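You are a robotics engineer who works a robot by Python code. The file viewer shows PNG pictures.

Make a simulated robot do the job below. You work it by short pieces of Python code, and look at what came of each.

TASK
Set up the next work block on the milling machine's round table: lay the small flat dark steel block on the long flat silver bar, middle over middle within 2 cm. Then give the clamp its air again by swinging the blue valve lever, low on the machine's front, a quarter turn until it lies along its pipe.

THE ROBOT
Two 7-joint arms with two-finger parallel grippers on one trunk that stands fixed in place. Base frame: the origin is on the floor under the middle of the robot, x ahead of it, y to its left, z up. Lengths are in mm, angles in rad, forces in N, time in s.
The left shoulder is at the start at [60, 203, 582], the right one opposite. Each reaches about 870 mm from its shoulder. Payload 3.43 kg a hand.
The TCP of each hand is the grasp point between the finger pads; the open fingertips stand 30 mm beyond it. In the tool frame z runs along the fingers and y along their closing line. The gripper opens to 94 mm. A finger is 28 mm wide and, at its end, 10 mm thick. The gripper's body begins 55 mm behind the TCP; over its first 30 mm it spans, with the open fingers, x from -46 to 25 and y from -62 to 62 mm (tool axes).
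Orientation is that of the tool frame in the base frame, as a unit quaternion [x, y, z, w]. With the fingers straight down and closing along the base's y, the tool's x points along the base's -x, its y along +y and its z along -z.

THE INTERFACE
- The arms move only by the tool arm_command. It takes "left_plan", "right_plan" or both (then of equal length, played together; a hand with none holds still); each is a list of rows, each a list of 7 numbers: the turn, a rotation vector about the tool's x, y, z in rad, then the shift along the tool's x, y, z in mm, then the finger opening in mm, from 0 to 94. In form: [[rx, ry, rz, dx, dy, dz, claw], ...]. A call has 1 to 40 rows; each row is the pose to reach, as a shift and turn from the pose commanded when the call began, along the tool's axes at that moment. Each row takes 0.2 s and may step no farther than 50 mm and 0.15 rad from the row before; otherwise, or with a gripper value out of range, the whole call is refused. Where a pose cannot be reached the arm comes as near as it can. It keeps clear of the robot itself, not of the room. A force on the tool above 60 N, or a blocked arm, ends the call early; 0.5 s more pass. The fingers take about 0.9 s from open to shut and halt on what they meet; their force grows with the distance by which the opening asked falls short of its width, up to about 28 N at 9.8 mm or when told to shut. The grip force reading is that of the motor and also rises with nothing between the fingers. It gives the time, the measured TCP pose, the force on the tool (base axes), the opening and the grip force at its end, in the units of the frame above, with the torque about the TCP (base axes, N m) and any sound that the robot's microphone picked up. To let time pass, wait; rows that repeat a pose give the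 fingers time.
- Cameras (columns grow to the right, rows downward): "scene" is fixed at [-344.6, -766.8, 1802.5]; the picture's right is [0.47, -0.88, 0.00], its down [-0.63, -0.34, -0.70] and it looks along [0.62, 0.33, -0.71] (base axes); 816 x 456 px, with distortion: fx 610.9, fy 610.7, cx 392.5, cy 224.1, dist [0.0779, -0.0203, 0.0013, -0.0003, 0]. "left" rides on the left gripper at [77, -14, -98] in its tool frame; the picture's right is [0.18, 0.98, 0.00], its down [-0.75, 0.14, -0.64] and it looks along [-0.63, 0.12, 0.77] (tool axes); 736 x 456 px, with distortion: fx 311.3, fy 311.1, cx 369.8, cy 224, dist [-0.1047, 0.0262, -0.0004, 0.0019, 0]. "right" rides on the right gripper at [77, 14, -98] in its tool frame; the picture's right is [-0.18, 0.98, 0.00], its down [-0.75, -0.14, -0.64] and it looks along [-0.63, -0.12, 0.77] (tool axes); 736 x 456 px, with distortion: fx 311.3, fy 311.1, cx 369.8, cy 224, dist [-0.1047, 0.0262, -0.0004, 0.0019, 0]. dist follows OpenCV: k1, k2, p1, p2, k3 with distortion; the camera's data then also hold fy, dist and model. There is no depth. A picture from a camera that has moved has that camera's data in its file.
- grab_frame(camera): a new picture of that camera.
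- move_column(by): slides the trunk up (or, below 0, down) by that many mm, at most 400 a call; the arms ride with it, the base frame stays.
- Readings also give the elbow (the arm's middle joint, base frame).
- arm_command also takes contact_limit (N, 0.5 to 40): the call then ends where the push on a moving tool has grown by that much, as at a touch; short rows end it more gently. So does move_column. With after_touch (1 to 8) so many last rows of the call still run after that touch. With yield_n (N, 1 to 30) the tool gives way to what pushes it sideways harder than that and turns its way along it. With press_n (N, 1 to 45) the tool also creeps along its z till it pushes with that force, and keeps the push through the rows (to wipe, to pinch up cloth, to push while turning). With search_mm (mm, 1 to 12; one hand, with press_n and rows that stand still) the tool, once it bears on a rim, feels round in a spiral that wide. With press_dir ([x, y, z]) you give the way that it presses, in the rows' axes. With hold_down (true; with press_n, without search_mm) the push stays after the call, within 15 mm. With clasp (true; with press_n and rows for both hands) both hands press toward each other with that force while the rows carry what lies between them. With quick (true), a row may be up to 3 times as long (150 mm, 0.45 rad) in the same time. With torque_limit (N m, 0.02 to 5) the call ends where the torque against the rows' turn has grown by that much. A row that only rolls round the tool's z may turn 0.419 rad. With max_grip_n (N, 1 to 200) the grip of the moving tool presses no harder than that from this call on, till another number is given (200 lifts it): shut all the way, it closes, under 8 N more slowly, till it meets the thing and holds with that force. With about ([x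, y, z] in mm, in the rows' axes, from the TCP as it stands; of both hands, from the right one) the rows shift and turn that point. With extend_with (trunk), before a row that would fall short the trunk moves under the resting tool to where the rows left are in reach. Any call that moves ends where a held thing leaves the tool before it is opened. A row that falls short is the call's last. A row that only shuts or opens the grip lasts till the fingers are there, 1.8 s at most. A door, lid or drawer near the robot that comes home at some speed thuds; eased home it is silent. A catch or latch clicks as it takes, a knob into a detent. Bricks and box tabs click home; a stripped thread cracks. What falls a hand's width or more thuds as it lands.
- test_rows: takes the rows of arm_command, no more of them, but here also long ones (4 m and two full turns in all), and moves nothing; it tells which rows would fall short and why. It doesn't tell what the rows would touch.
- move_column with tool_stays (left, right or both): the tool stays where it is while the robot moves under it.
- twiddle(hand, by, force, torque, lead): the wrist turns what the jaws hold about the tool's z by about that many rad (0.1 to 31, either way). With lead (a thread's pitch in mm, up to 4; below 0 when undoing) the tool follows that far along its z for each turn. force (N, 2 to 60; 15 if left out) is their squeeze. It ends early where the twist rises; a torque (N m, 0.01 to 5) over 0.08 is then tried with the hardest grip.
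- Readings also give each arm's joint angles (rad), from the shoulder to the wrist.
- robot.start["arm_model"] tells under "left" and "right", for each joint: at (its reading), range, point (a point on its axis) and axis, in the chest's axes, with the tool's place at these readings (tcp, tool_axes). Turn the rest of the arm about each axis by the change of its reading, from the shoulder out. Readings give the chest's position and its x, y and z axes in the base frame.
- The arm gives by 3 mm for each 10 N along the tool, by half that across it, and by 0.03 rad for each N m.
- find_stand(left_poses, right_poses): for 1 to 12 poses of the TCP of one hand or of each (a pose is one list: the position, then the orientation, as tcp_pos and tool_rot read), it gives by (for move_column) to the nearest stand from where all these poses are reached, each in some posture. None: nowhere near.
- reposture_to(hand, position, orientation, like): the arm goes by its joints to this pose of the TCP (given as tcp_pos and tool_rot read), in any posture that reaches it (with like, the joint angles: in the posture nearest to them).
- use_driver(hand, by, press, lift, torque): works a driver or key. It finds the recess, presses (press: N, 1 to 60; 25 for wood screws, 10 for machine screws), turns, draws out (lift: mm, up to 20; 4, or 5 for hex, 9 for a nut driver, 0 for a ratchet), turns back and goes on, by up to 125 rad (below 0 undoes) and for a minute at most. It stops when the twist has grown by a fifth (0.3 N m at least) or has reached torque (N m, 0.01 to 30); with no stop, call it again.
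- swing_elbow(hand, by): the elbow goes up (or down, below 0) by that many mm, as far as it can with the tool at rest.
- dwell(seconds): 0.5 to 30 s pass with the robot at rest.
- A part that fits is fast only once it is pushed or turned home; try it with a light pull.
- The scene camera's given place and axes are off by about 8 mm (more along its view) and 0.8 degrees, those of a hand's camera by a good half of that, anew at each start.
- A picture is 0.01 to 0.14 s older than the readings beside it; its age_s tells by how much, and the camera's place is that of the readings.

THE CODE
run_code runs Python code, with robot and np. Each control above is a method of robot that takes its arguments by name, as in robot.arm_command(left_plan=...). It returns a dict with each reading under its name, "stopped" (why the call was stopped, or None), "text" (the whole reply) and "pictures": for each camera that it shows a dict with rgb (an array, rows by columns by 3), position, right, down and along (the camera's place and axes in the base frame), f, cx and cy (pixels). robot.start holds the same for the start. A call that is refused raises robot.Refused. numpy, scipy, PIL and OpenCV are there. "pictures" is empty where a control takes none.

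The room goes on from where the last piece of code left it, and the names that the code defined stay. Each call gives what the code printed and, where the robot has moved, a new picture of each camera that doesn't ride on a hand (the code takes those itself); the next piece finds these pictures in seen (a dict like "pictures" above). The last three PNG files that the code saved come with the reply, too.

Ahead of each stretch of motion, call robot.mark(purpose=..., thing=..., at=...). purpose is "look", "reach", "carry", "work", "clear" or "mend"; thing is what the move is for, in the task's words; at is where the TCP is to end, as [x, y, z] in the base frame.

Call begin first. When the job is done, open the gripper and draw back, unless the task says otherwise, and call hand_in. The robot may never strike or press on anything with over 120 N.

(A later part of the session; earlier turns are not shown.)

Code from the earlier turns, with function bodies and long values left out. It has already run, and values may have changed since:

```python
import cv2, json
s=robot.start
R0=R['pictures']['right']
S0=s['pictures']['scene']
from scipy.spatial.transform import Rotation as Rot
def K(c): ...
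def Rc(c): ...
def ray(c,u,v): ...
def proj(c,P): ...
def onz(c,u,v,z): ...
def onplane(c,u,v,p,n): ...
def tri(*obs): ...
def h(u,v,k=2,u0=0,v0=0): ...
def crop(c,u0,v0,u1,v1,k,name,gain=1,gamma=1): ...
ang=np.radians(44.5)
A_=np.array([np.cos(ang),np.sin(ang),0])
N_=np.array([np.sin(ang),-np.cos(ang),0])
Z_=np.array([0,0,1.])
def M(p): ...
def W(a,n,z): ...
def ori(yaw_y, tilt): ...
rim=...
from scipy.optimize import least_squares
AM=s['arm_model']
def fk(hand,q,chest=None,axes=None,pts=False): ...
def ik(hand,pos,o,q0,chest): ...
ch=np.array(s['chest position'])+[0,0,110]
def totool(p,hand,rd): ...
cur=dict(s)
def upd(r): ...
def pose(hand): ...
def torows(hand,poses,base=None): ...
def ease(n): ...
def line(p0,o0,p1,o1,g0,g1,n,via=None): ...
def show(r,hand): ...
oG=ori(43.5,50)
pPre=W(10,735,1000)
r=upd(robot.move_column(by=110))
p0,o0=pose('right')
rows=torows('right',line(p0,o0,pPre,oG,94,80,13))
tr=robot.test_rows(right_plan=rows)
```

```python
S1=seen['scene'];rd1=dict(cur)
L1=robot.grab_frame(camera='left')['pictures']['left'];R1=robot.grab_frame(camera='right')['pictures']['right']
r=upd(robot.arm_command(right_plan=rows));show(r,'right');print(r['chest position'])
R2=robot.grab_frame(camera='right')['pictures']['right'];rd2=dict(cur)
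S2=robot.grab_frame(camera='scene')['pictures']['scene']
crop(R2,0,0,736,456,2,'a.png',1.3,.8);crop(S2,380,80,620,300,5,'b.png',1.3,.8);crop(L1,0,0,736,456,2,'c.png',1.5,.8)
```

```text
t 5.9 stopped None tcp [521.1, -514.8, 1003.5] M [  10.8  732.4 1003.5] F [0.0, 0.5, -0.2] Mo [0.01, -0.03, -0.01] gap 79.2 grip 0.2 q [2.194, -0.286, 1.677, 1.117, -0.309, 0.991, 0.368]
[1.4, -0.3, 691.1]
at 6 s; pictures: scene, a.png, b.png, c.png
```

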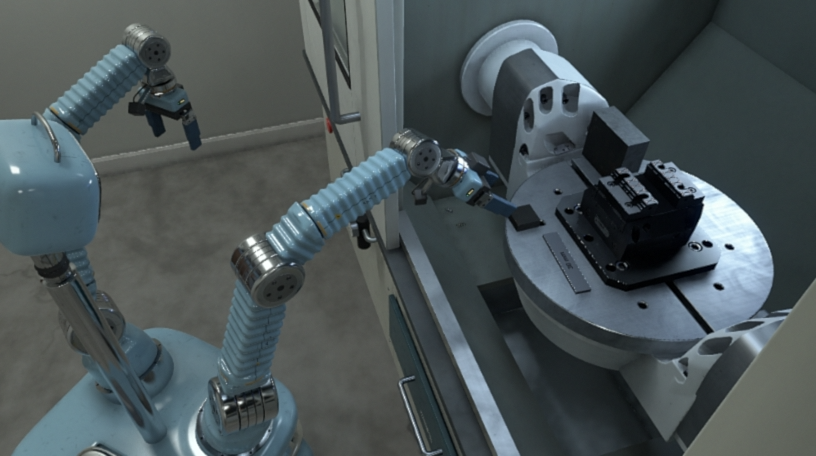

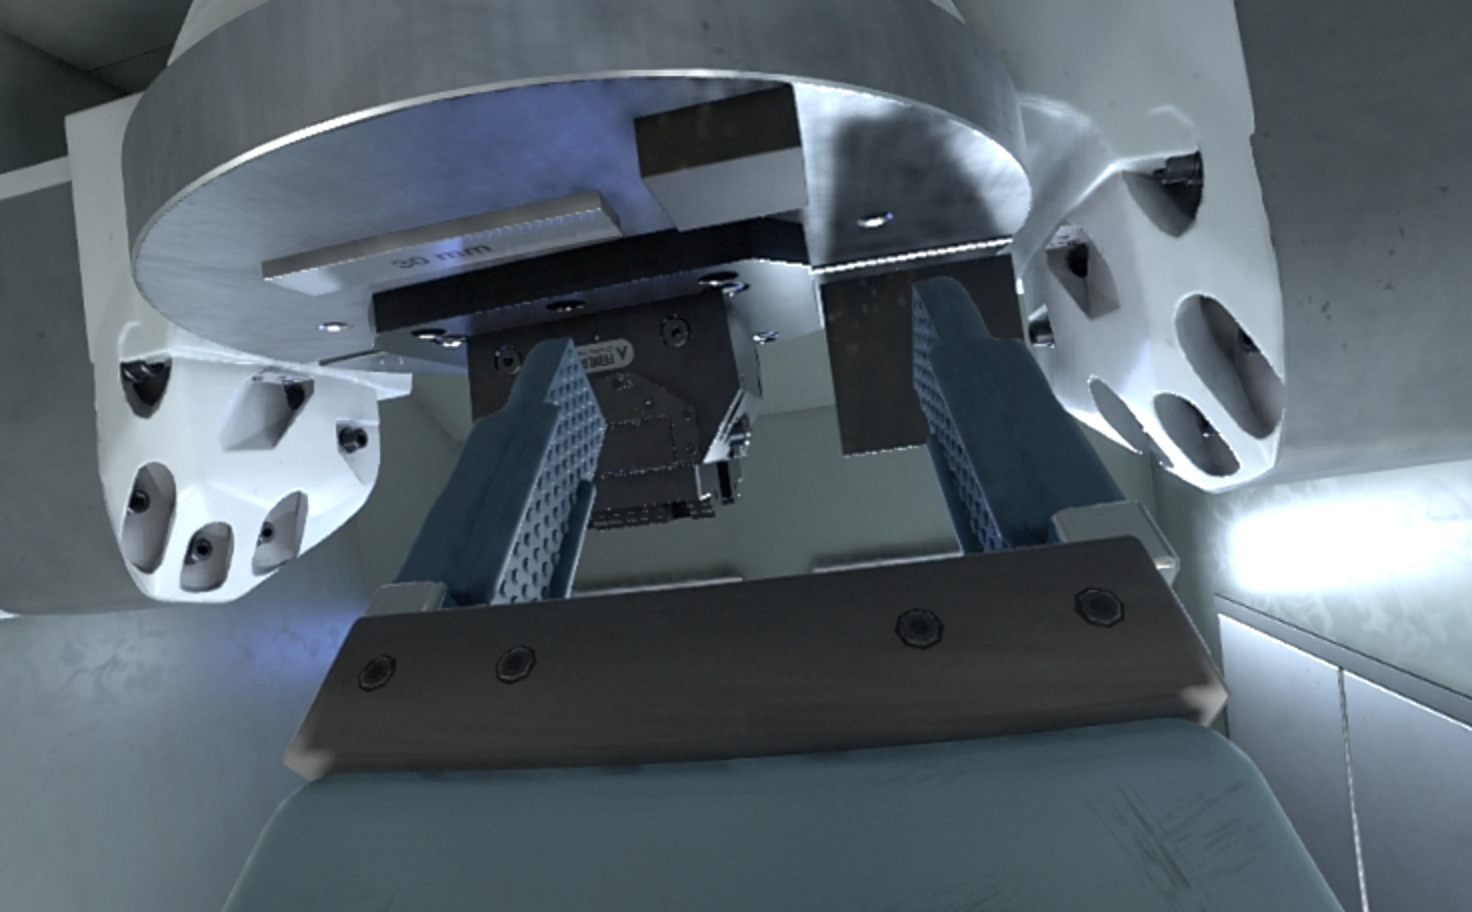

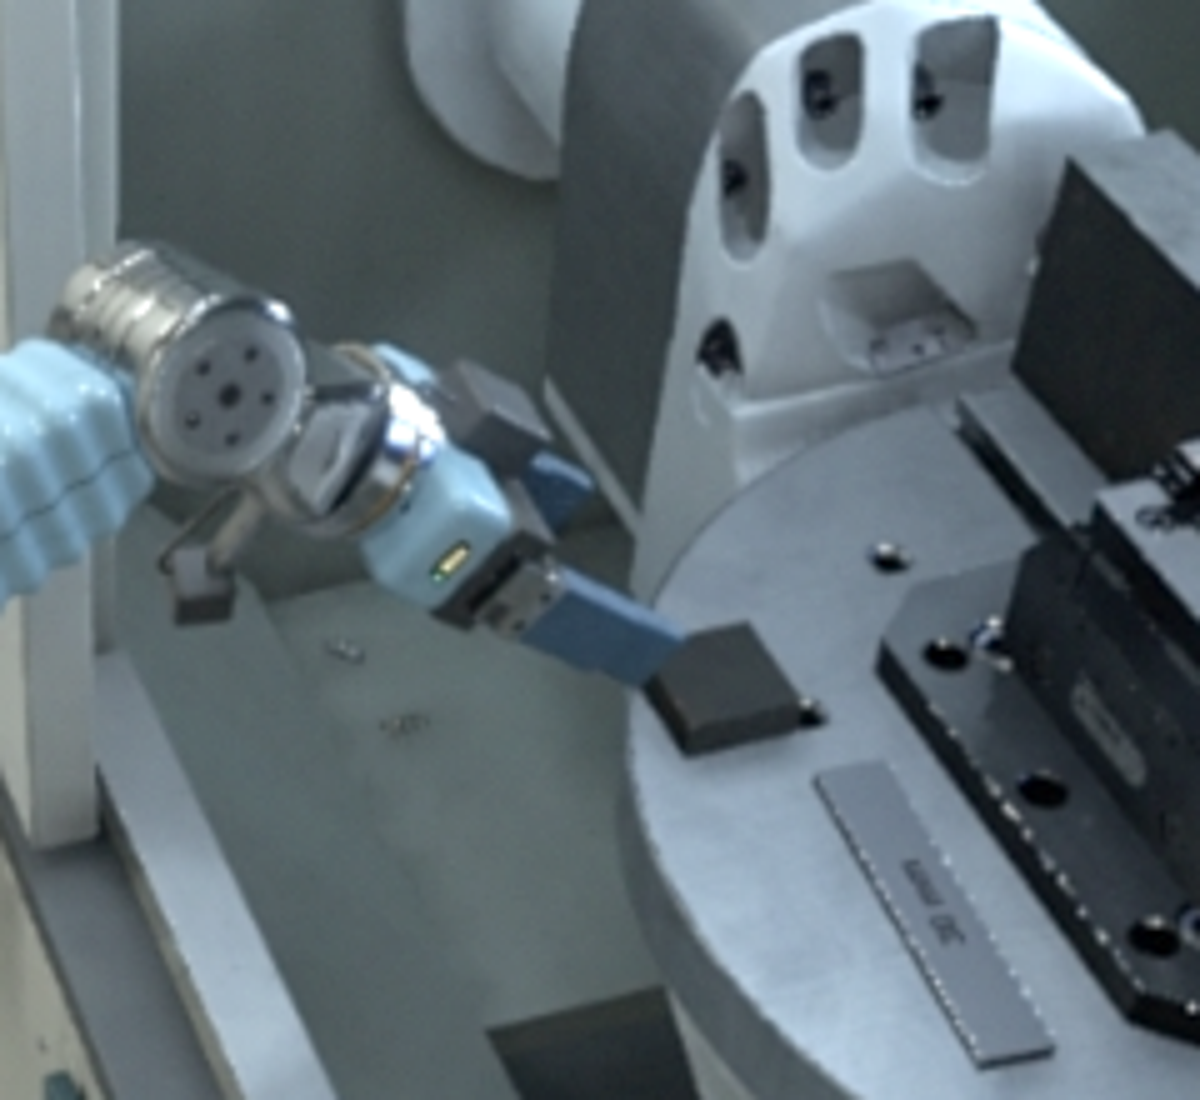

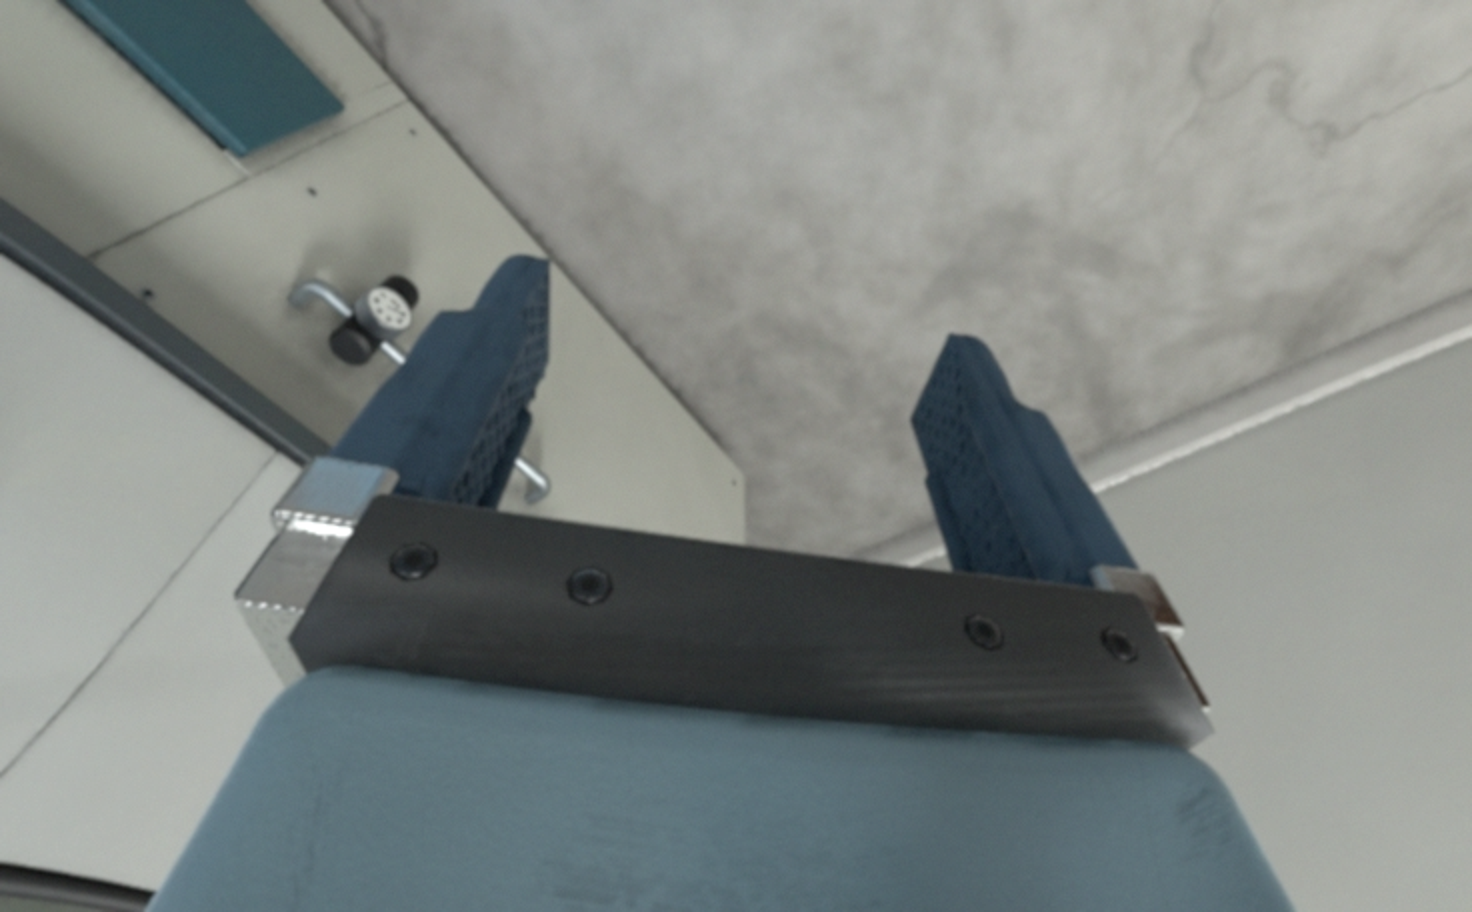

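```python
crop(R2,280,25,420,135,10,'a.png',1.5,.7);crop(R2,115,105,315,230,7,'b.png',1.3,.8);crop(S0,498,195,603,305,10,'c.png',1.5,.7)
```

```text
at 6 s; pictures: a.png, b.png, c.png
```

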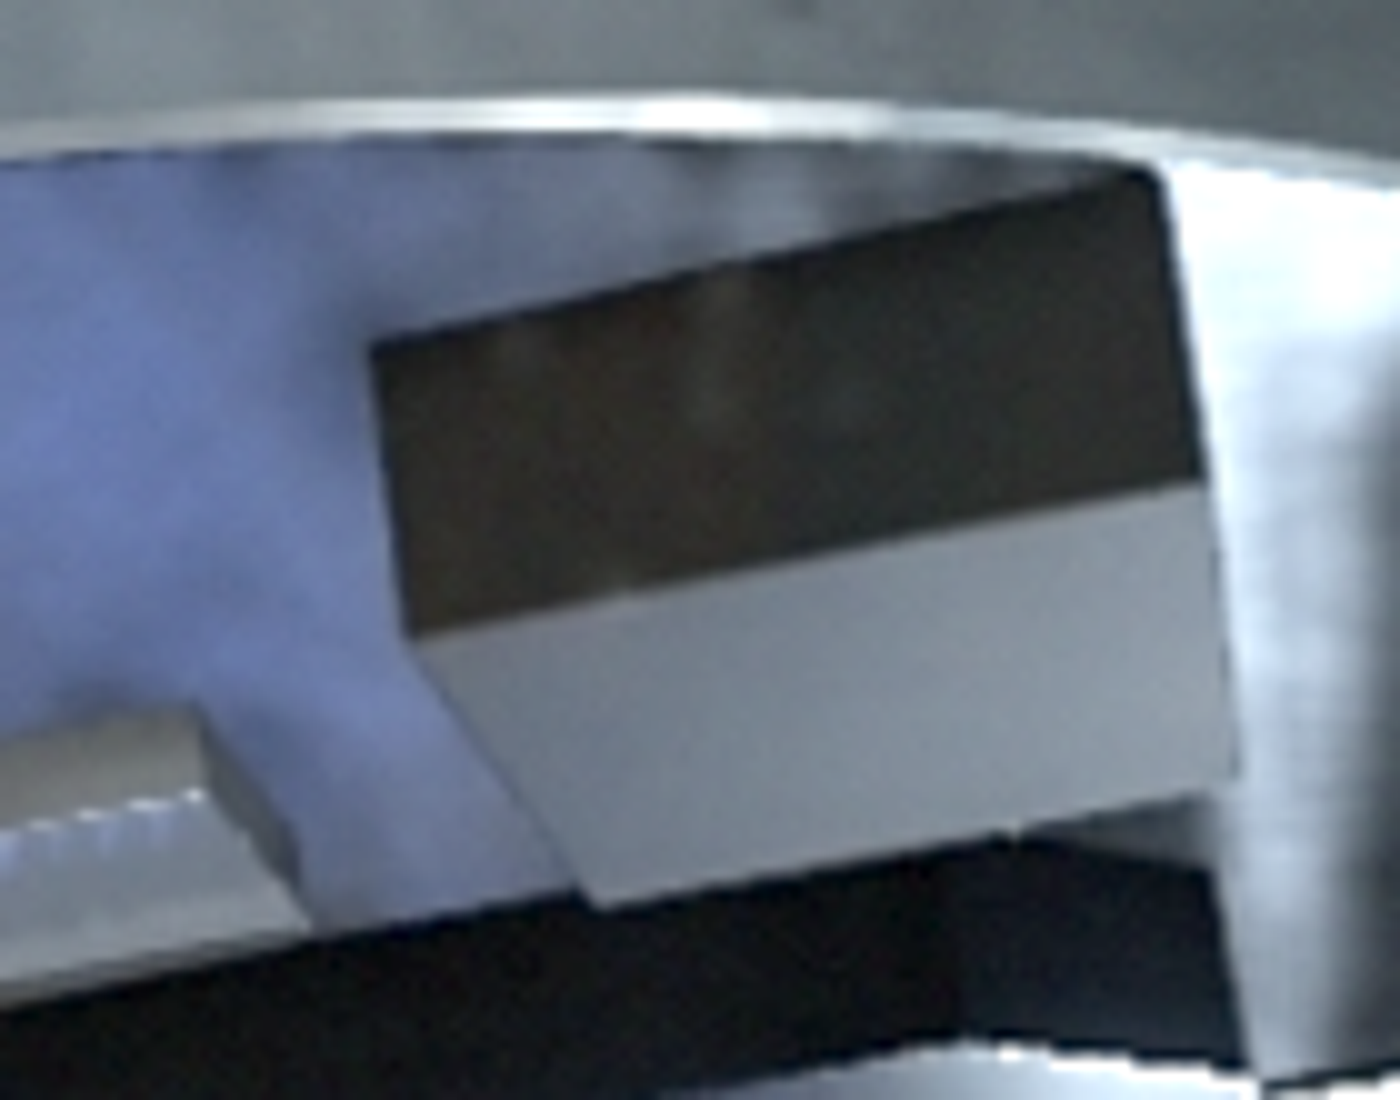

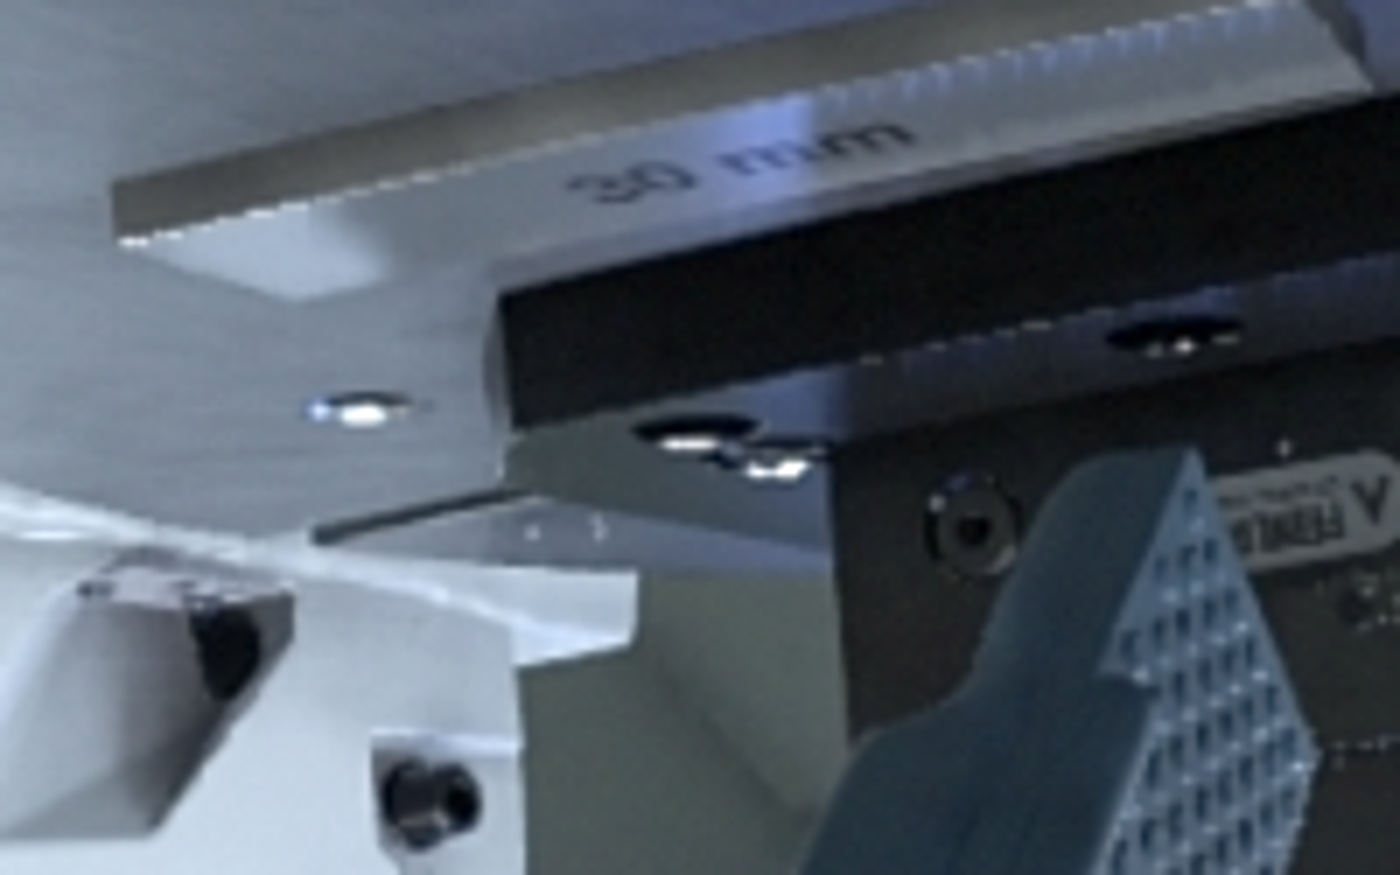

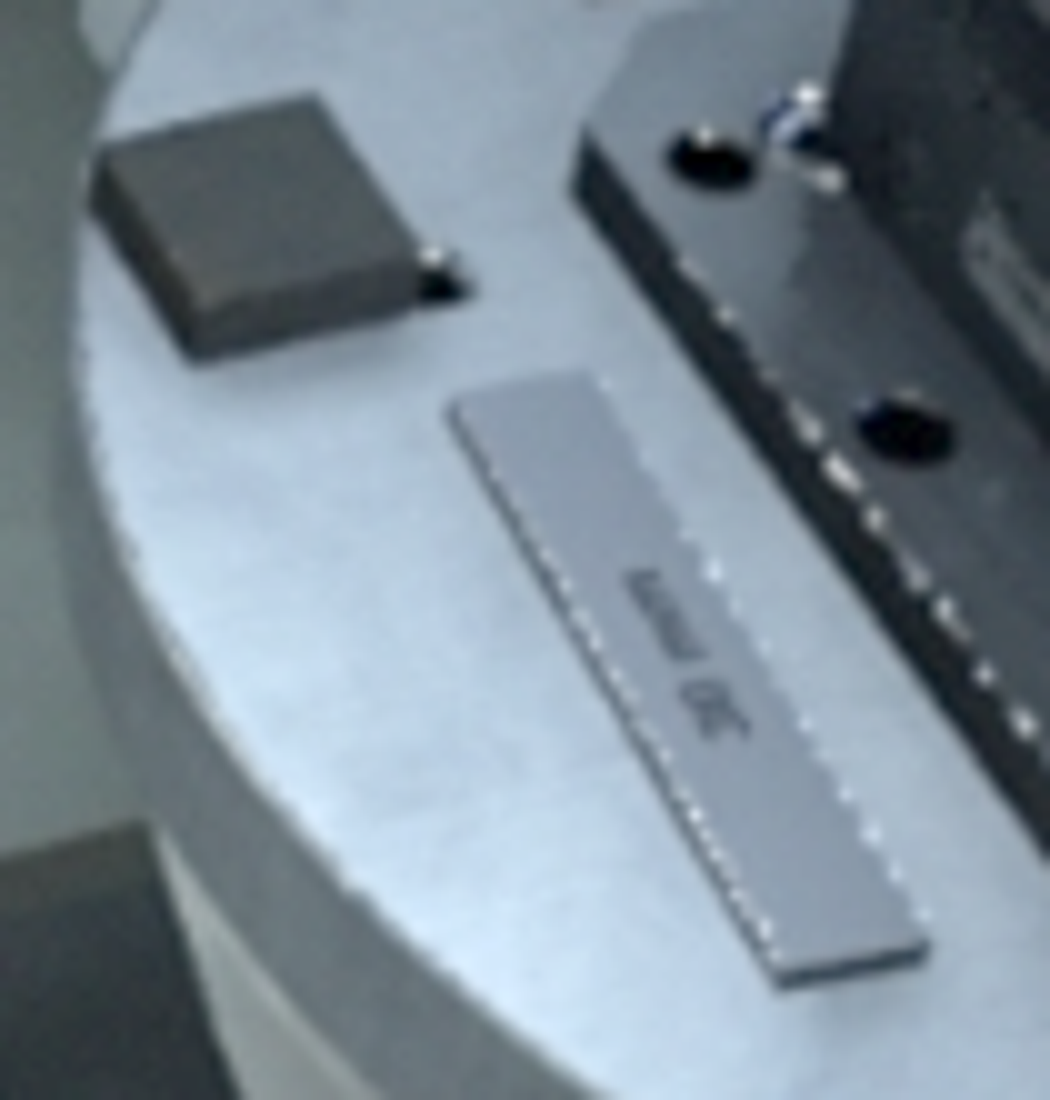

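```python
crop(R2,430,125,520,215,10,'a.png',1.8,.7);crop(S2,460,150,550,240,11,'b.png',1.8,.7);crop(S1,125,70,215,160,11,'c.png',1.8,.7)
def tp(rd,hand,v): return np.array(rd[hand+'_tcp_pos'])+Rot.from_quat(rd[hand+'_tool_rot']).apply(v)
for x in (14,-14):
  for y in (-49.6,-39.6,39.6,49.6): print(x,y,(proj(S2,tp(rd2,'right',[x,y,30]))[0]-[460,150]+.5)*11)
for x in (14,-14):
  for y in (-57,-47,47,57): print(x,y,(proj(S1,tp(rd1,'left',[x,y,30]))[0]-[125,70]+.5)*11)
print(rd2['right_tool_rot'],oG.as_quat(),R2['position'],Rc(R2))
```

```text
14 -49.6 [482.894 755.183]
14 -39.6 [460.803 716.534]
14 39.6 [294.711 425.512]
14 49.6 [274.791 390.558]
-14 -49.6 [596.011 647.964]
-14 -39.6 [573.029 609.53 ]
-14 39.6 [400.333 320.244]
-14 49.6 [379.633 285.512]
14 -57 [760.405 880.434]
14 -47 [721.987 865.831]
14 47 [368.071 731.339]
14 57 [331.165 717.318]
-14 -57 [852.338 806.572]
-14 -47 [814.235 792.314]
-14 47 [463.169 660.953]
-14 57 [426.554 647.253]
[0.358, 0.832, -0.166, 0.39] [ 0.358  0.833 -0.167  0.388] [ 444.9 -414.7 1005.5] [[ 0.793  0.591  0.144]
 [-0.112 -0.092  0.99 ]
 [ 0.598 -0.801 -0.006]]
at 6 s; pictures: a.png, b.png, c.png
```

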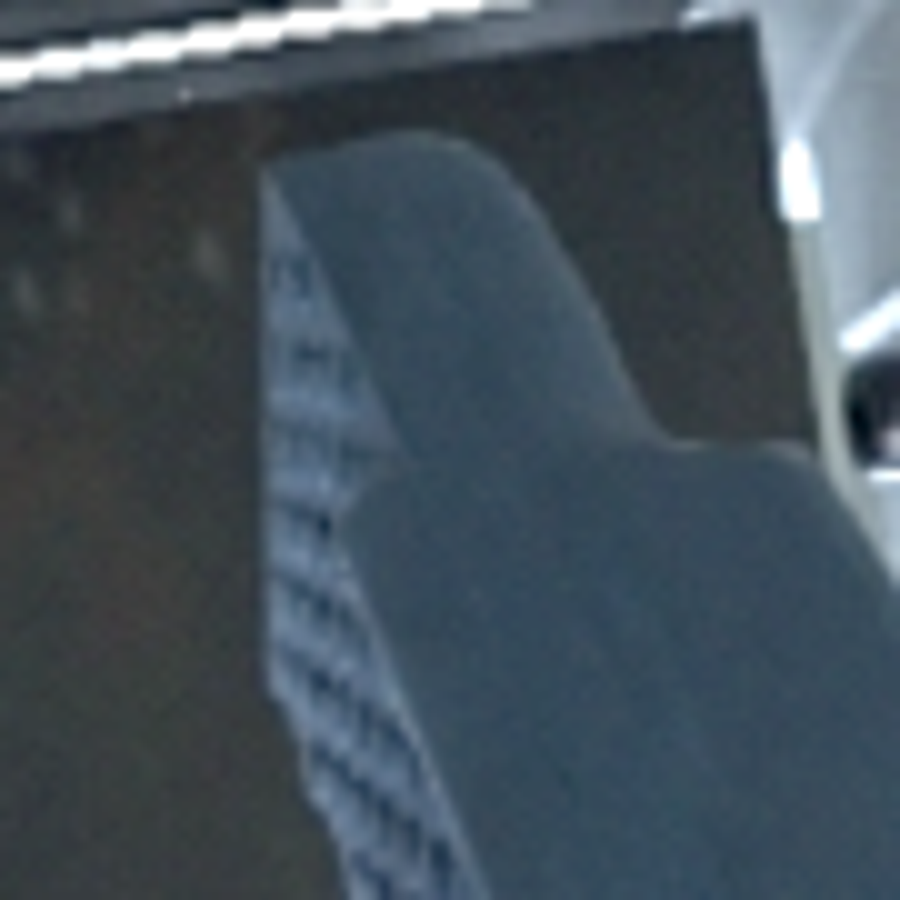

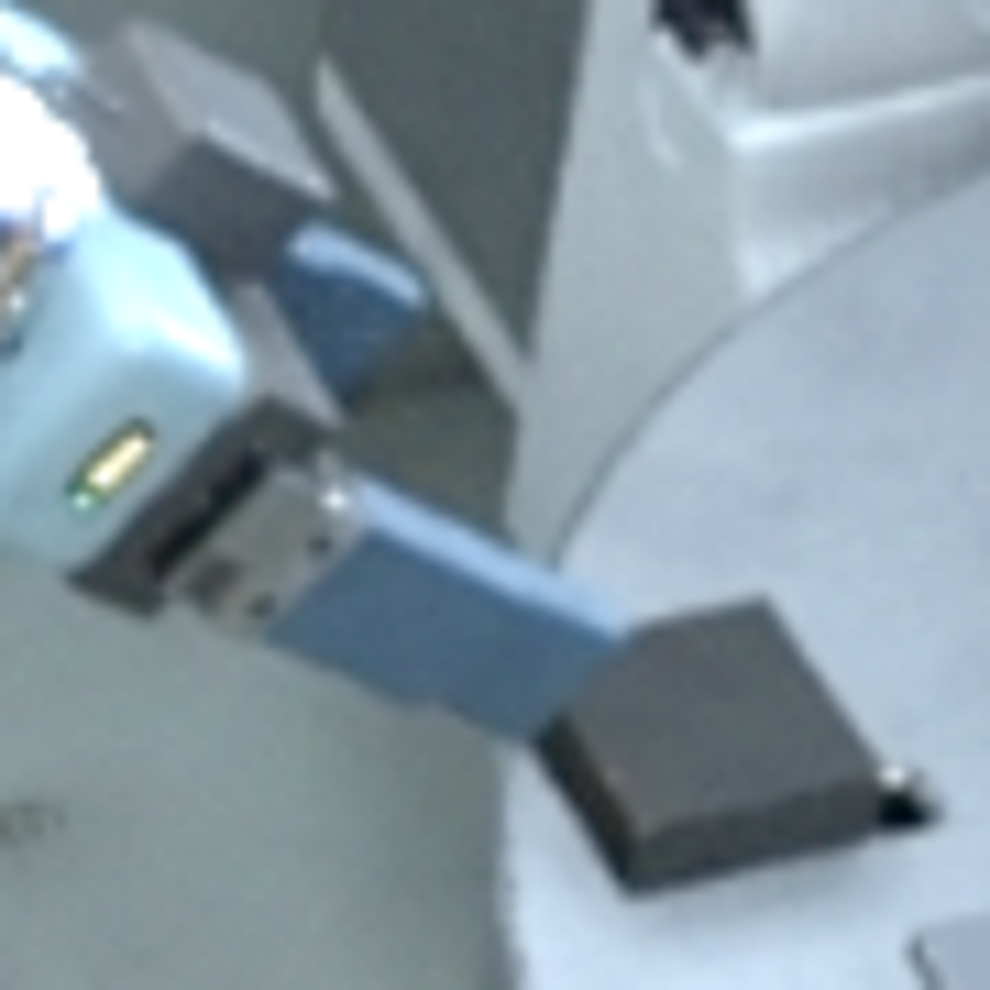

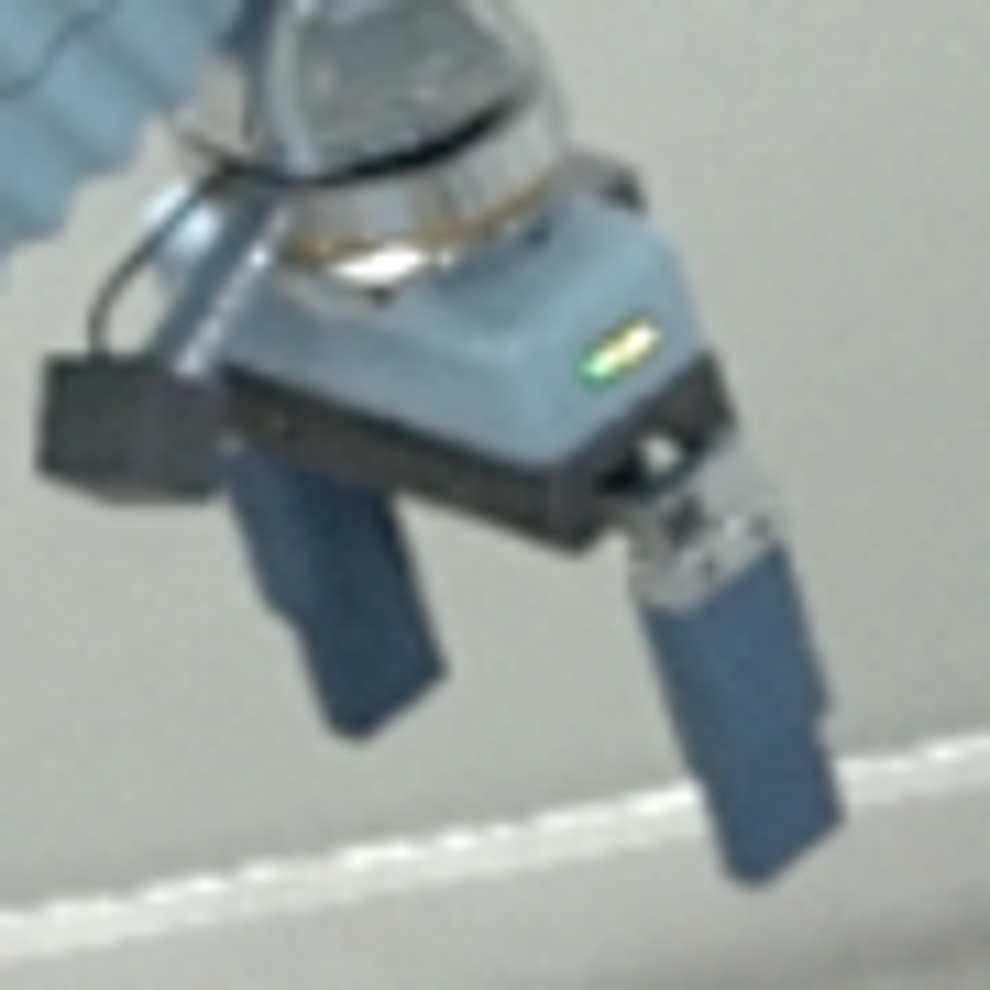

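```python
def adj(c,x):
    d=dict(c);Rm=Rc(c);d['position']=np.array(c['position'])+Rm.T@x[:3]
    Rn=Rot.from_rotvec(x[3:6]).as_matrix()@Rm;d['right'],d['down'],d['along']=Rn;return d
def boxpt(b,zt,sa,sn,top):
    a,n,yaw,la,ln,hh=b;c,sn_=np.cos(yaw),np.sin(yaw)
    da,dn=sa*la/2,sn*ln/2
    return W(a+c*da-sn_*dn,n+sn_*da+c*dn,zt+top*hh)
fa=lambda u,v:h(u,v,10,280,25);fb=lambda u,v:h(u,v,7,115,105);fc=lambda u,v:h(u,v,10,498,195)
OB=[('R',R2,'blk',(-1,-1,0),fa(368,345)),('R',R2,'blk',(1,-1,0),fa(1160,163)),('R',R2,'blk',(-1,-1,1),fa(408,641)),('R',R2,'blk',(1,-1,1),fa(1207,481)),('R',R2,'blk',(-1,1,1),fa(595,910)),('R',R2,'blk',(1,1,1),fa(1240,783)),
('R',R2,'bar',(1,-1,0),fa(195,703)),('R',R2,'bar',(1,-1,1),fa(207,793)),('R',R2,'bar',(1,1,1),fa(312,928)),('R',R2,'bar',(-1,-1,0),fb(111,184)),('R',R2,'bar',(-1,-1,1),fb(115,244)),('R',R2,'bar',(-1,1,1),fb(298,304)),
('S',S0,'blk',(1,-1,1),fc(97,148)),('S',S0,'blk',(1,1,1),fc(317,91)),('S',S0,'blk',(-1,1,1),fc(423,251)),('S',S0,'blk',(-1,-1,1),fc(200,311)),('S',S0,'blk',(-1,-1,0),fc(192,366)),('S',S0,'blk',(1,-1,0),fc(87,203)),
('S',S0,'bar',(1,-1,1),fc(450,398)),('S',S0,'bar',(1,1,1),fc(594,366)),('S',S0,'bar',(-1,1,1),fc(934,939)),('S',S0,'bar',(-1,-1,1),fc(782,972)),('S',S0,'bar',(-1,-1,0),fc(779,993)),('S',S0,'bar',(-1,1,0),fc(930,960))]
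FO=[('R',R0,s,'right',(1,-1,0),h(718,308,6,150,120)),('R',R0,s,'right',(-1,-1,0),h(836,570,6,150,120)),('R',R0,s,'right',(1,1,0),h(140,175,6,450,110)),('R',R0,s,'right',(-1,1,0),h(136,482,6,450,110)),
('R',R2,rd2,'right',(1,-1,0),fb(1195,446)),('R',R2,rd2,'right',(-1,-1,0),fb(1320,755)),('R',R2,rd2,'right',(1,1,0),h(262,166,10,430,125)),('R',R2,rd2,'right',(-1,1,0),h(268,683,10,430,125)),
('S',S2,rd2,'right',(-1,1,0),h(430,310,11,460,150)),('S',S2,rd2,'right',(-1,-1,7),h(627,636,11,460,150)),('S',S2,rd2,'right',(1,-1,7),h(522,746,11,460,150)),
('S',S1,rd1,'left',(-1,1,0),h(450,675,11,125,70)),('S',S1,rd1,'left',(1,1,0),h(360,746,11,125,70)),('S',S1,rd1,'left',(-1,-1,8),h(846,822,11,125,70)),('S',S1,rd1,'left',(1,-1,8),h(757,891,11,125,70))]
def res(x):
    cs={'S':x[0:6],'R':x[6:12]};zt=x[12];B={'blk':x[13:19],'bar':x[19:25]};hw=x[25];out=[]
    for k,c,o,sg,uv in OB: out+=list((proj(adj(c,cs[k]),boxpt(B[o],zt,*sg))[0]-uv)/0.4)
    for k,c,rd,hand,(sx,sy,e),uv in FO: out+=list((proj(adj(c,cs[k]),tp(rd,hand,[sx*hw,sy*(rd[hand+'_finger_gap']/2+e+x[26]),30]))[0]-uv)/(0.5 if k=='R' else .8))
    out+=list(x[0:3]/[8,8,14])+list(x[3:6]/0.012)+list(x[6:9]/4)+list(x[9:12]/0.007)+[(hw-13.5)/1,x[26]/.7]
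    return np.array(out)
x0=np.r_[np.zeros(12),905,10,820,0,50,50,16,-120,850,0,150,30,6,13.5,0]
sol=least_squares(res,x0,x_scale='jac');X=sol.x;sd=np.sqrt(np.diag(np.linalg.inv(sol.jac.T@sol.jac)))
print('S',X[:6],'R',X[6:12]);print('zt',X[12],sd[12]);print('blk',X[13:19],sd[13:19]);print('bar',X[19:25],sd[19:25]);print(X[25:],np.sqrt(np.mean(sol.fun**2)),sol.fun.round(1))
Sa=adj(S0,X[:6]);Ra=adj(R2,X[6:12])
rr=np.array([onz(Sa,*h(*uv),X[12]) for uv in rim])[:,:2]
so=np.linalg.lstsq(np.c_[2*rr,np.ones(len(rr))],(rr**2).sum(1),rcond=None)[0]
print('table',M([*so[:2],X[12]]),np.sqrt(so[2]+so[0]**2+so[1]**2))
print(' plate',[M(onz(Sa,*h(*uv,6,480,150),X[12])).round() for uv in [(452,382),(755,803),(880,848),(1405,712)]])
print('vise top corner',M(tri((Sa,*h(712,175,6,480,150)),(Ra,*h(699,503)))[0]))
```

```text
S [-2.441 -9.624 11.851  0.007  0.002 -0.011] R [-0.235  0.251 -0.216  0.001  0.003  0.012]
zt 900.8677857773469 0.7029890242909007
blk [  7.079 809.326  -0.01   48.52   48.609  19.321] [0.301 1.141 0.005 0.362 0.618 0.239]
bar [-119.714  839.377    0.052  148.766   30.108    7.228] [0.77  1.162 0.004 0.673 0.419 0.271]
[13.622  0.01 ] 0.843196777324469 [-0.1 -1.   0.2  1.5 -1.   0.3  0.1 -0.4  0.9 -1.1  0.3  0.7 -0.   0.2 -0.4  0.6  0.4 -0.2 -0.3  0.4 -0.   0.   0.3 -1.   0.5 -1.1 -0.3  0.6  0.2
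  0.3  0.4 -1.6 -0.8  1.3  0.1  1.8  0.1 -0.8 -0.5  0.6  0.9 -0.2  0.4 -0.7 -0.8  0.2 -0.3  0.7 -0.8 -0.6 -1.5  1.1 -1.4 -1.1 -2.5 -0.8  1.4  0.5
  0.8  1.7  2.1  0.9  1.6 -1.8  0.4 -0.1  0.2 -0.7 -0.4 -1.2  0.7  0.2  0.4  0.2 -0.5 -0.5 -0.5  0.1 -0.3 -1.2  0.8  0.6  0.2 -0.9 -0.1  0.1 -0.1
  0.2  0.4  1.7  0.1  0. ]
table [-92.296 999.091 900.868] 247.09341467891127
 plate [array([  8., 883., 901.]), array([-187.,  886.,  901.]), array([-213.,  912.,  901.]), array([-212., 1095.,  901.])]
vise top corner [ -42.254  921.096 1028.743]
at 6 s; pictures: none, as the robot has not moved
```

```python
oG=ori(45.1,50);pG=W(7,798.5,934.5)
p0,o0=pose('right')
rows=torows('right',line(p0,o0,pG,oG,80,74,7))
tr=robot.test_rows(right_plan=rows);print(tr['text'])
oP=ori(41.5,50);pP=W(-120,829,942.5)
print(robot.test_rows(right_plan=torows('right',[(pG,oG,74),(pG+[0,0,30],oG,74),(pP+[0,0,22],oP,74),(pP,oP,74)]))['text'])
if 'every row' in tr['text']:
    robot.mark(purpose='reach',thing='small flat dark steel block',at=[float(x) for x in pG])
    r=upd(robot.arm_command(right_plan=rows));show(r,'right');print(r['right_tool_rot'],oG.as_quat(),M(r['right_elbow']))
    R3=robot.grab_frame(camera='right')['pictures']['right'];rd3=dict(cur)
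    def overlay(c,xc,pts,name,k=2,box=(0,0,736,456),gain=1.3):
        crop(c,*box,k,name,gain,.8);im=cv2.imread(name)
        for u,v in proj(adj(c,xc),pts): cv2.circle(im,(int((u-box[0]+.5)*k),int((v-box[1]+.5)*k)),3,(0,0,255),-1)
        cv2.imwrite(name,im)
    cor=[(a,b,c) for a in(-1,1) for b in(-1,1) for c in (0,1)]
    overlay(R3,X[6:12],[boxpt(X[13:19],X[12],*c) for c in cor]+[boxpt(X[19:25],X[12],*c) for c in cor],'a.png')
```

```text
right hand would fall short: row 2, 3, 4, 5, 6, 7 (row 2: joint 1 at its end (1 is at the shoulder); short by 5.0 mm and 0.0 rad; another posture of the arm reaches the last pose; with extend_with the robot looks for a place from which the rows are in reach)
right hand would fall short: row 1, 2, 3, 4 (row 1: joint 1 at its end (1 is at the shoulder); short by 78.0 mm and 0.035 rad; another posture of the arm reaches the last pose; with extend_with the robot looks for a place from which the rows are in reach)
at 6 s; pictures: scene
```

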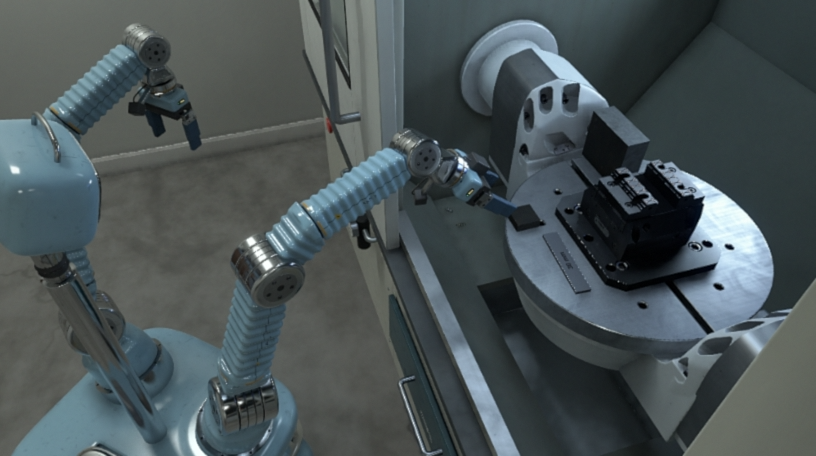

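```python
ch=np.array(cur['chest position']);qc=np.array(cur['right_joint angles'])
print('fk now',M(fk('right',qc,ch)[0]),M(cur['right_tcp_pos']))
def ikfix(hand,pos,o,q0,chest,q1):
    rg=np.array(AM[hand]['range'])[1:]
    def f(q):
        p,Ro=fk(hand,np.r_[q1,q],chest);return np.r_[p-pos,300*Rot.from_matrix(Ro@o.as_matrix().T).as_rotvec()]
    r=least_squares(f,np.clip(q0[1:],rg[:,0]+1e-3,rg[:,1]-1e-3),bounds=(rg[:,0],rg[:,1]));return np.r_[q1,r.x],np.linalg.norm(r.fun)
for tgt in [(7,765,985),(7,775,975),(7,785,985)]:
  print(tgt)
  for q1 in (0,0.3,0.6,0.9,1.2,1.5):
    q,e=ikfix('right',W(*tgt),oG,np.array([0.5,0.2,0.3,1.1,-.9,1,.6]),ch,q1)
    path=np.array([M(fk('right',qc+(q-qc)*u,ch)[0]) for u in np.linspace(0,1,9)])
    print(' ',q.round(2),round(e,1),'mid',path[4].round(),'min',path.min(0).round(),'max',path.max(0).round(),'elbow',M(fk('right',q,ch,pts=True)[2][3]).round())
print(M(cur['right_elbow']))
```

```text
fk now [   9.055  730.66  1005.583] [  10.847  732.425 1003.5  ]
(7, 765, 985)
  [ 0.    0.16 -0.23  1.06 -0.72  1.05  0.52] 0.0 mid [ -81.  724. 1049.] min [-81. 708. 985.] max [   9.  765. 1062.] elbow [-120.  338. 1002.]
  [ 0.3   0.16  0.15  1.06 -0.82  1.09  0.56] 0.0 mid [ -68.  721. 1052.] min [-68. 709. 985.] max [   9.  765. 1060.] elbow [-130.  345.  998.]
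  [ 0.6   0.18  0.54  1.06 -0.94  1.13  0.6 ] 0.0 mid [ -56.  719. 1050.] min [-56. 711. 985.] max [   9.  765. 1055.] elbow [-141.  354.  992.]
  [ 0.9   0.24  1.    1.06 -1.11  1.21  0.66] 0.0 mid [ -45.  719. 1045.] min [-46. 713. 985.] max [   9.  765. 1048.] elbow [-156.  369.  980.]
  [ 1.2   0.39  1.57  1.14 -1.42  1.35  0.75] 10.7 mid [ -35.  717. 1027.] min [-37. 712. 981.] max [   9.  759. 1030.] elbow [-189.  395.  952.]
  [ 1.5   0.2   1.57  1.28 -1.15  1.11  0.74] 32.3 mid [ -24.  722. 1008.] min [-26. 721. 975.] max [   9.  744. 1013.] elbow [-194.  343.  985.]
(7, 775, 975)
  [ 0.    0.19 -0.27  1.06 -0.69  1.02  0.51] 0.0 mid [ -86.  731. 1044.] min [-86. 711. 975.] max [   9.  775. 1060.] elbow [-115.  343. 1000.]
  [ 0.3   0.18  0.13  1.06 -0.81  1.06  0.56] 0.0 mid [ -73.  726. 1048.] min [-73. 712. 975.] max [   9.  775. 1058.] elbow [-127.  350.  995.]
  [ 0.6   0.2   0.53  1.06 -0.94  1.11  0.6 ] 0.0 mid [ -61.  725. 1047.] min [-61. 713. 975.] max [   9.  775. 1054.] elbow [-140.  360.  988.]
  [ 0.9   0.27  0.99  1.06 -1.13  1.19  0.66] 0.0 mid [ -50.  724. 1042.] min [-50. 715. 975.] max [   9.  775. 1047.] elbow [-156.  376.  975.]
  [ 1.2   0.42  1.57  1.15 -1.45  1.34  0.75] 12.0 mid [ -40.  721. 1024.] min [-41. 715. 970.] max [   9.  768. 1028.] elbow [-191.  402.  946.]
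  [ 1.5   0.23  1.57  1.3  -1.18  1.09  0.76] 35.7 mid [ -28.  726. 1004.] min [-30. 723. 965.] max [   9.  752. 1011.] elbow [-199.  348.  981.]
(7, 785, 985)
  [ 0.    0.24 -0.3   0.95 -0.63  1.05  0.44] 0.0 mid [ -98.  738. 1048.] min [-98. 713. 985.] max [   9.  785. 1065.] elbow [-103.  354.  994.]
  [ 0.3   0.23  0.13  0.95 -0.8   1.1   0.51] 0.0 mid [ -82.  731. 1056.] min [-82. 713. 985.] max [   9.  785. 1066.] elbow [-118.  363.  988.]
  [ 0.6   0.26  0.58  0.95 -0.98  1.16  0.57] 0.0 mid [ -68.  727. 1057.] min [-68. 713. 985.] max [   9.  785. 1063.] elbow [-133.  375.  980.]
  [ 0.9   0.37  1.16  0.95 -1.29  1.3   0.64] 0.0 mid [ -54.  724. 1054.] min [-56. 713. 985.] max [   9.  785. 1057.] elbow [-152.  401.  958.]
  [ 1.2   0.42  1.57  1.12 -1.45  1.32  0.73] 21.5 mid [ -41.  722. 1029.] min [-43. 715. 976.] max [   9.  773. 1032.] elbow [-191.  402.  946.]
  [ 1.5   0.23  1.57  1.28 -1.17  1.08  0.73] 45.1 mid [ -30.  727. 1009.] min [-32. 723. 971.] max [   9.  756. 1014.] elbow [-200.  349.  980.]
[ -75.837  288.041 1019.7  ]
at 6 s; pictures: none, as the robot has not moved
```

```python
pT=W(7,775,972)
q,e=ikfix('right',pT,oG,np.array([0.5,0.2,0.3,1.1,-.9,1,.6]),ch,0.62)
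robot.mark(purpose='reach',thing='small flat dark steel block',at=[float(x) for x in pG])
r=upd(robot.reposture_to(hand='right',position=[float(x) for x in pT],orientation=[float(x) for x in oG.as_quat()],like=[float(x) for x in q]))
show(r,'right');print(r['right_tool_rot'],oG.as_quat(),M(r['right_elbow']),r['chest position'])
R3=robot.grab_frame(camera='right')['pictures']['right'];rd3=dict(cur)
def overlay(c,xc,pts,name,k=2,box=(0,0,736,456),gain=1.3):
    crop(c,*box,k,name,gain,.8);im=cv2.imread(name)
    for u,v in proj(adj(c,xc),pts): cv2.circle(im,(int((u-box[0]+.5)*k),int((v-box[1]+.5)*k)),3,(0,0,255),-1)
    cv2.imwrite(name,im)
cor=[(a,b,c) for a in(-1,1) for b in(-1,1) for c in (0,1)]
overlay(R3,X[6:12],[boxpt(X[13:19],X[12],*c) for c in cor]+[boxpt(X[19:25],X[12],*c) for c in cor],'a.png')
p0,o0=pose('right')
pl=line(p0,o0,pG,oG,80,74,4)+line(pG,oG,pP+[0,0,10],oP,74,74,10,via=(pG+pP)/2+[0,0,50])+[(pP,oP,74)]
print(robot.test_rows(right_plan=torows('right',pl))['text'])
```

```text
t 9.2 stopped None tcp [546.6, -548.0, 970.6] M [  5.8 774.  970.6] F [0.1, -0.3, -0.4] Mo [0.0, 0.0, 0.0] gap 79.2 grip 0.1 q [0.59, 0.192, 0.504, 1.068, -0.925, 1.094, 0.604]
[0.346, 0.838, -0.16, 0.39] [ 0.346  0.838 -0.161  0.391] [-139.923  358.677  988.7  ] [1.4, -0.6, 691.4]
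every row is in reach
at 9 s; pictures: scene, a.png
```

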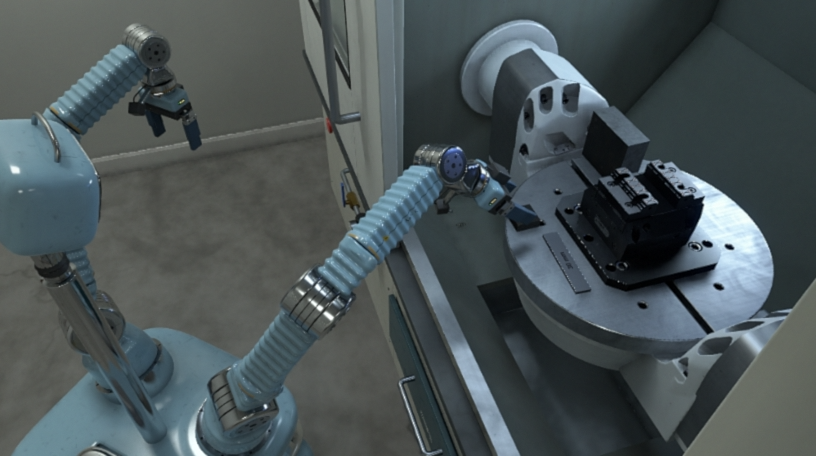

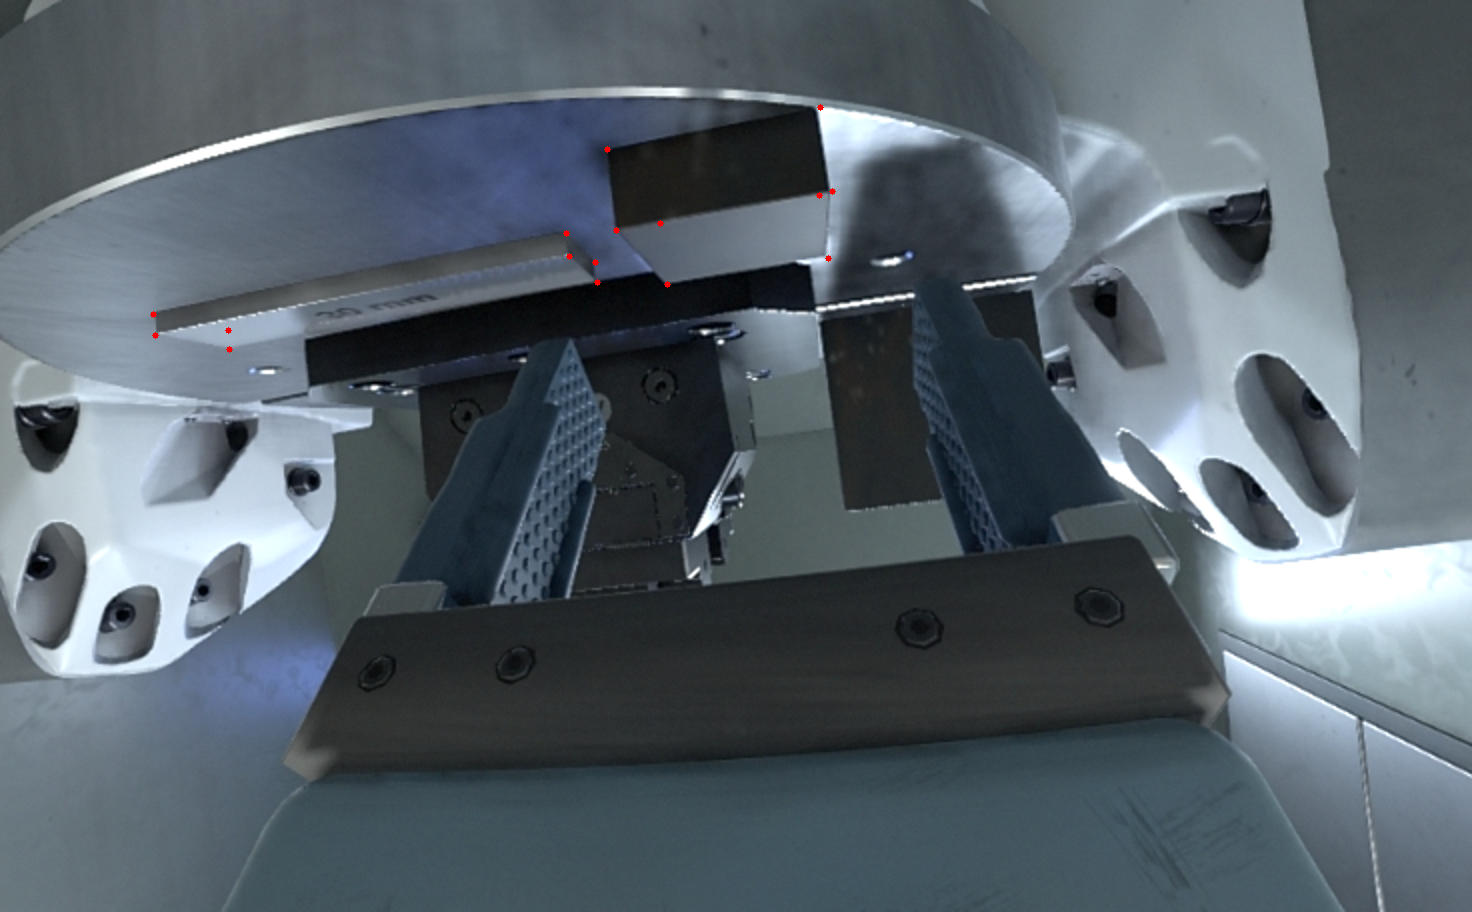

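```python
p0,o0=pose('right');pG=W(7,798.5,935)
pl=line(p0,o0,pG,oG,79,70,5)+[(pG,oG,0)]
r=upd(robot.arm_command(right_plan=torows('right',pl)));show(r,'right');print(r['text'])
R4=robot.grab_frame(camera='right')['pictures']['right'];rd4=dict(cur)
overlay(R4,X[6:12],[boxpt(X[13:19],X[12],*c) for c in cor]+[boxpt(X[19:25],X[12],*c) for c in cor],'a.png')
```

```text
t 11.6 stopped None tcp [565.8, -564.0, 937.4] M [  8.2 798.8 937.4] F [0.3, 1.4, 0.5] Mo [-0.03, 0.0, 0.0] gap 49.6 grip 28.2 q [0.611, 0.232, 0.476, 1.105, -0.942, 1.007, 0.632]
t: 11.6
left_tcp_pos: [423.9, 201.8, 966.3]
left_tool_rot: [0.0, 1.0, 0.001, -0.001]
left_wrist_force: [0.2, 0.6, 1.1]
left_moment: [0.01, -0.01, 0.0]
left_finger_gap: 93.9
left_grip_force: 0.0
left_joint angles: [-0.391, 0.199, 0.047, 1.093, -0.356, 1.979, 0.318]
left_elbow: [155.0, 276.6, 1014.3]
right_tcp_pos: [565.8, -564.0, 937.4]
right_tool_rot: [0.344, 0.838, -0.163, 0.391]
right_wrist_force: [0.3, 1.4, 0.5]
right_moment: [-0.03, 0.0, 0.0]
right_finger_gap: 49.6
right_grip_force: 28.2
right_joint angles: [0.611, 0.232, 0.476, 1.105, -0.942, 1.007, 0.632]
right_elbow: [159.8, -360.6, 981.9]
right joints allow a turn about the tool's z of: [2.443, -3.665]
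trunk travel left (down, up): [-247.0, 3.0]
chest position: [2.4, -0.8, 691.3]
chest axes: [[1.0, 0.0, -0.0022], [0.0, 1.0, 0.0007], [0.0022, -0.0007, 1.0]]
at 12 s; pictures: scene, a.png
```

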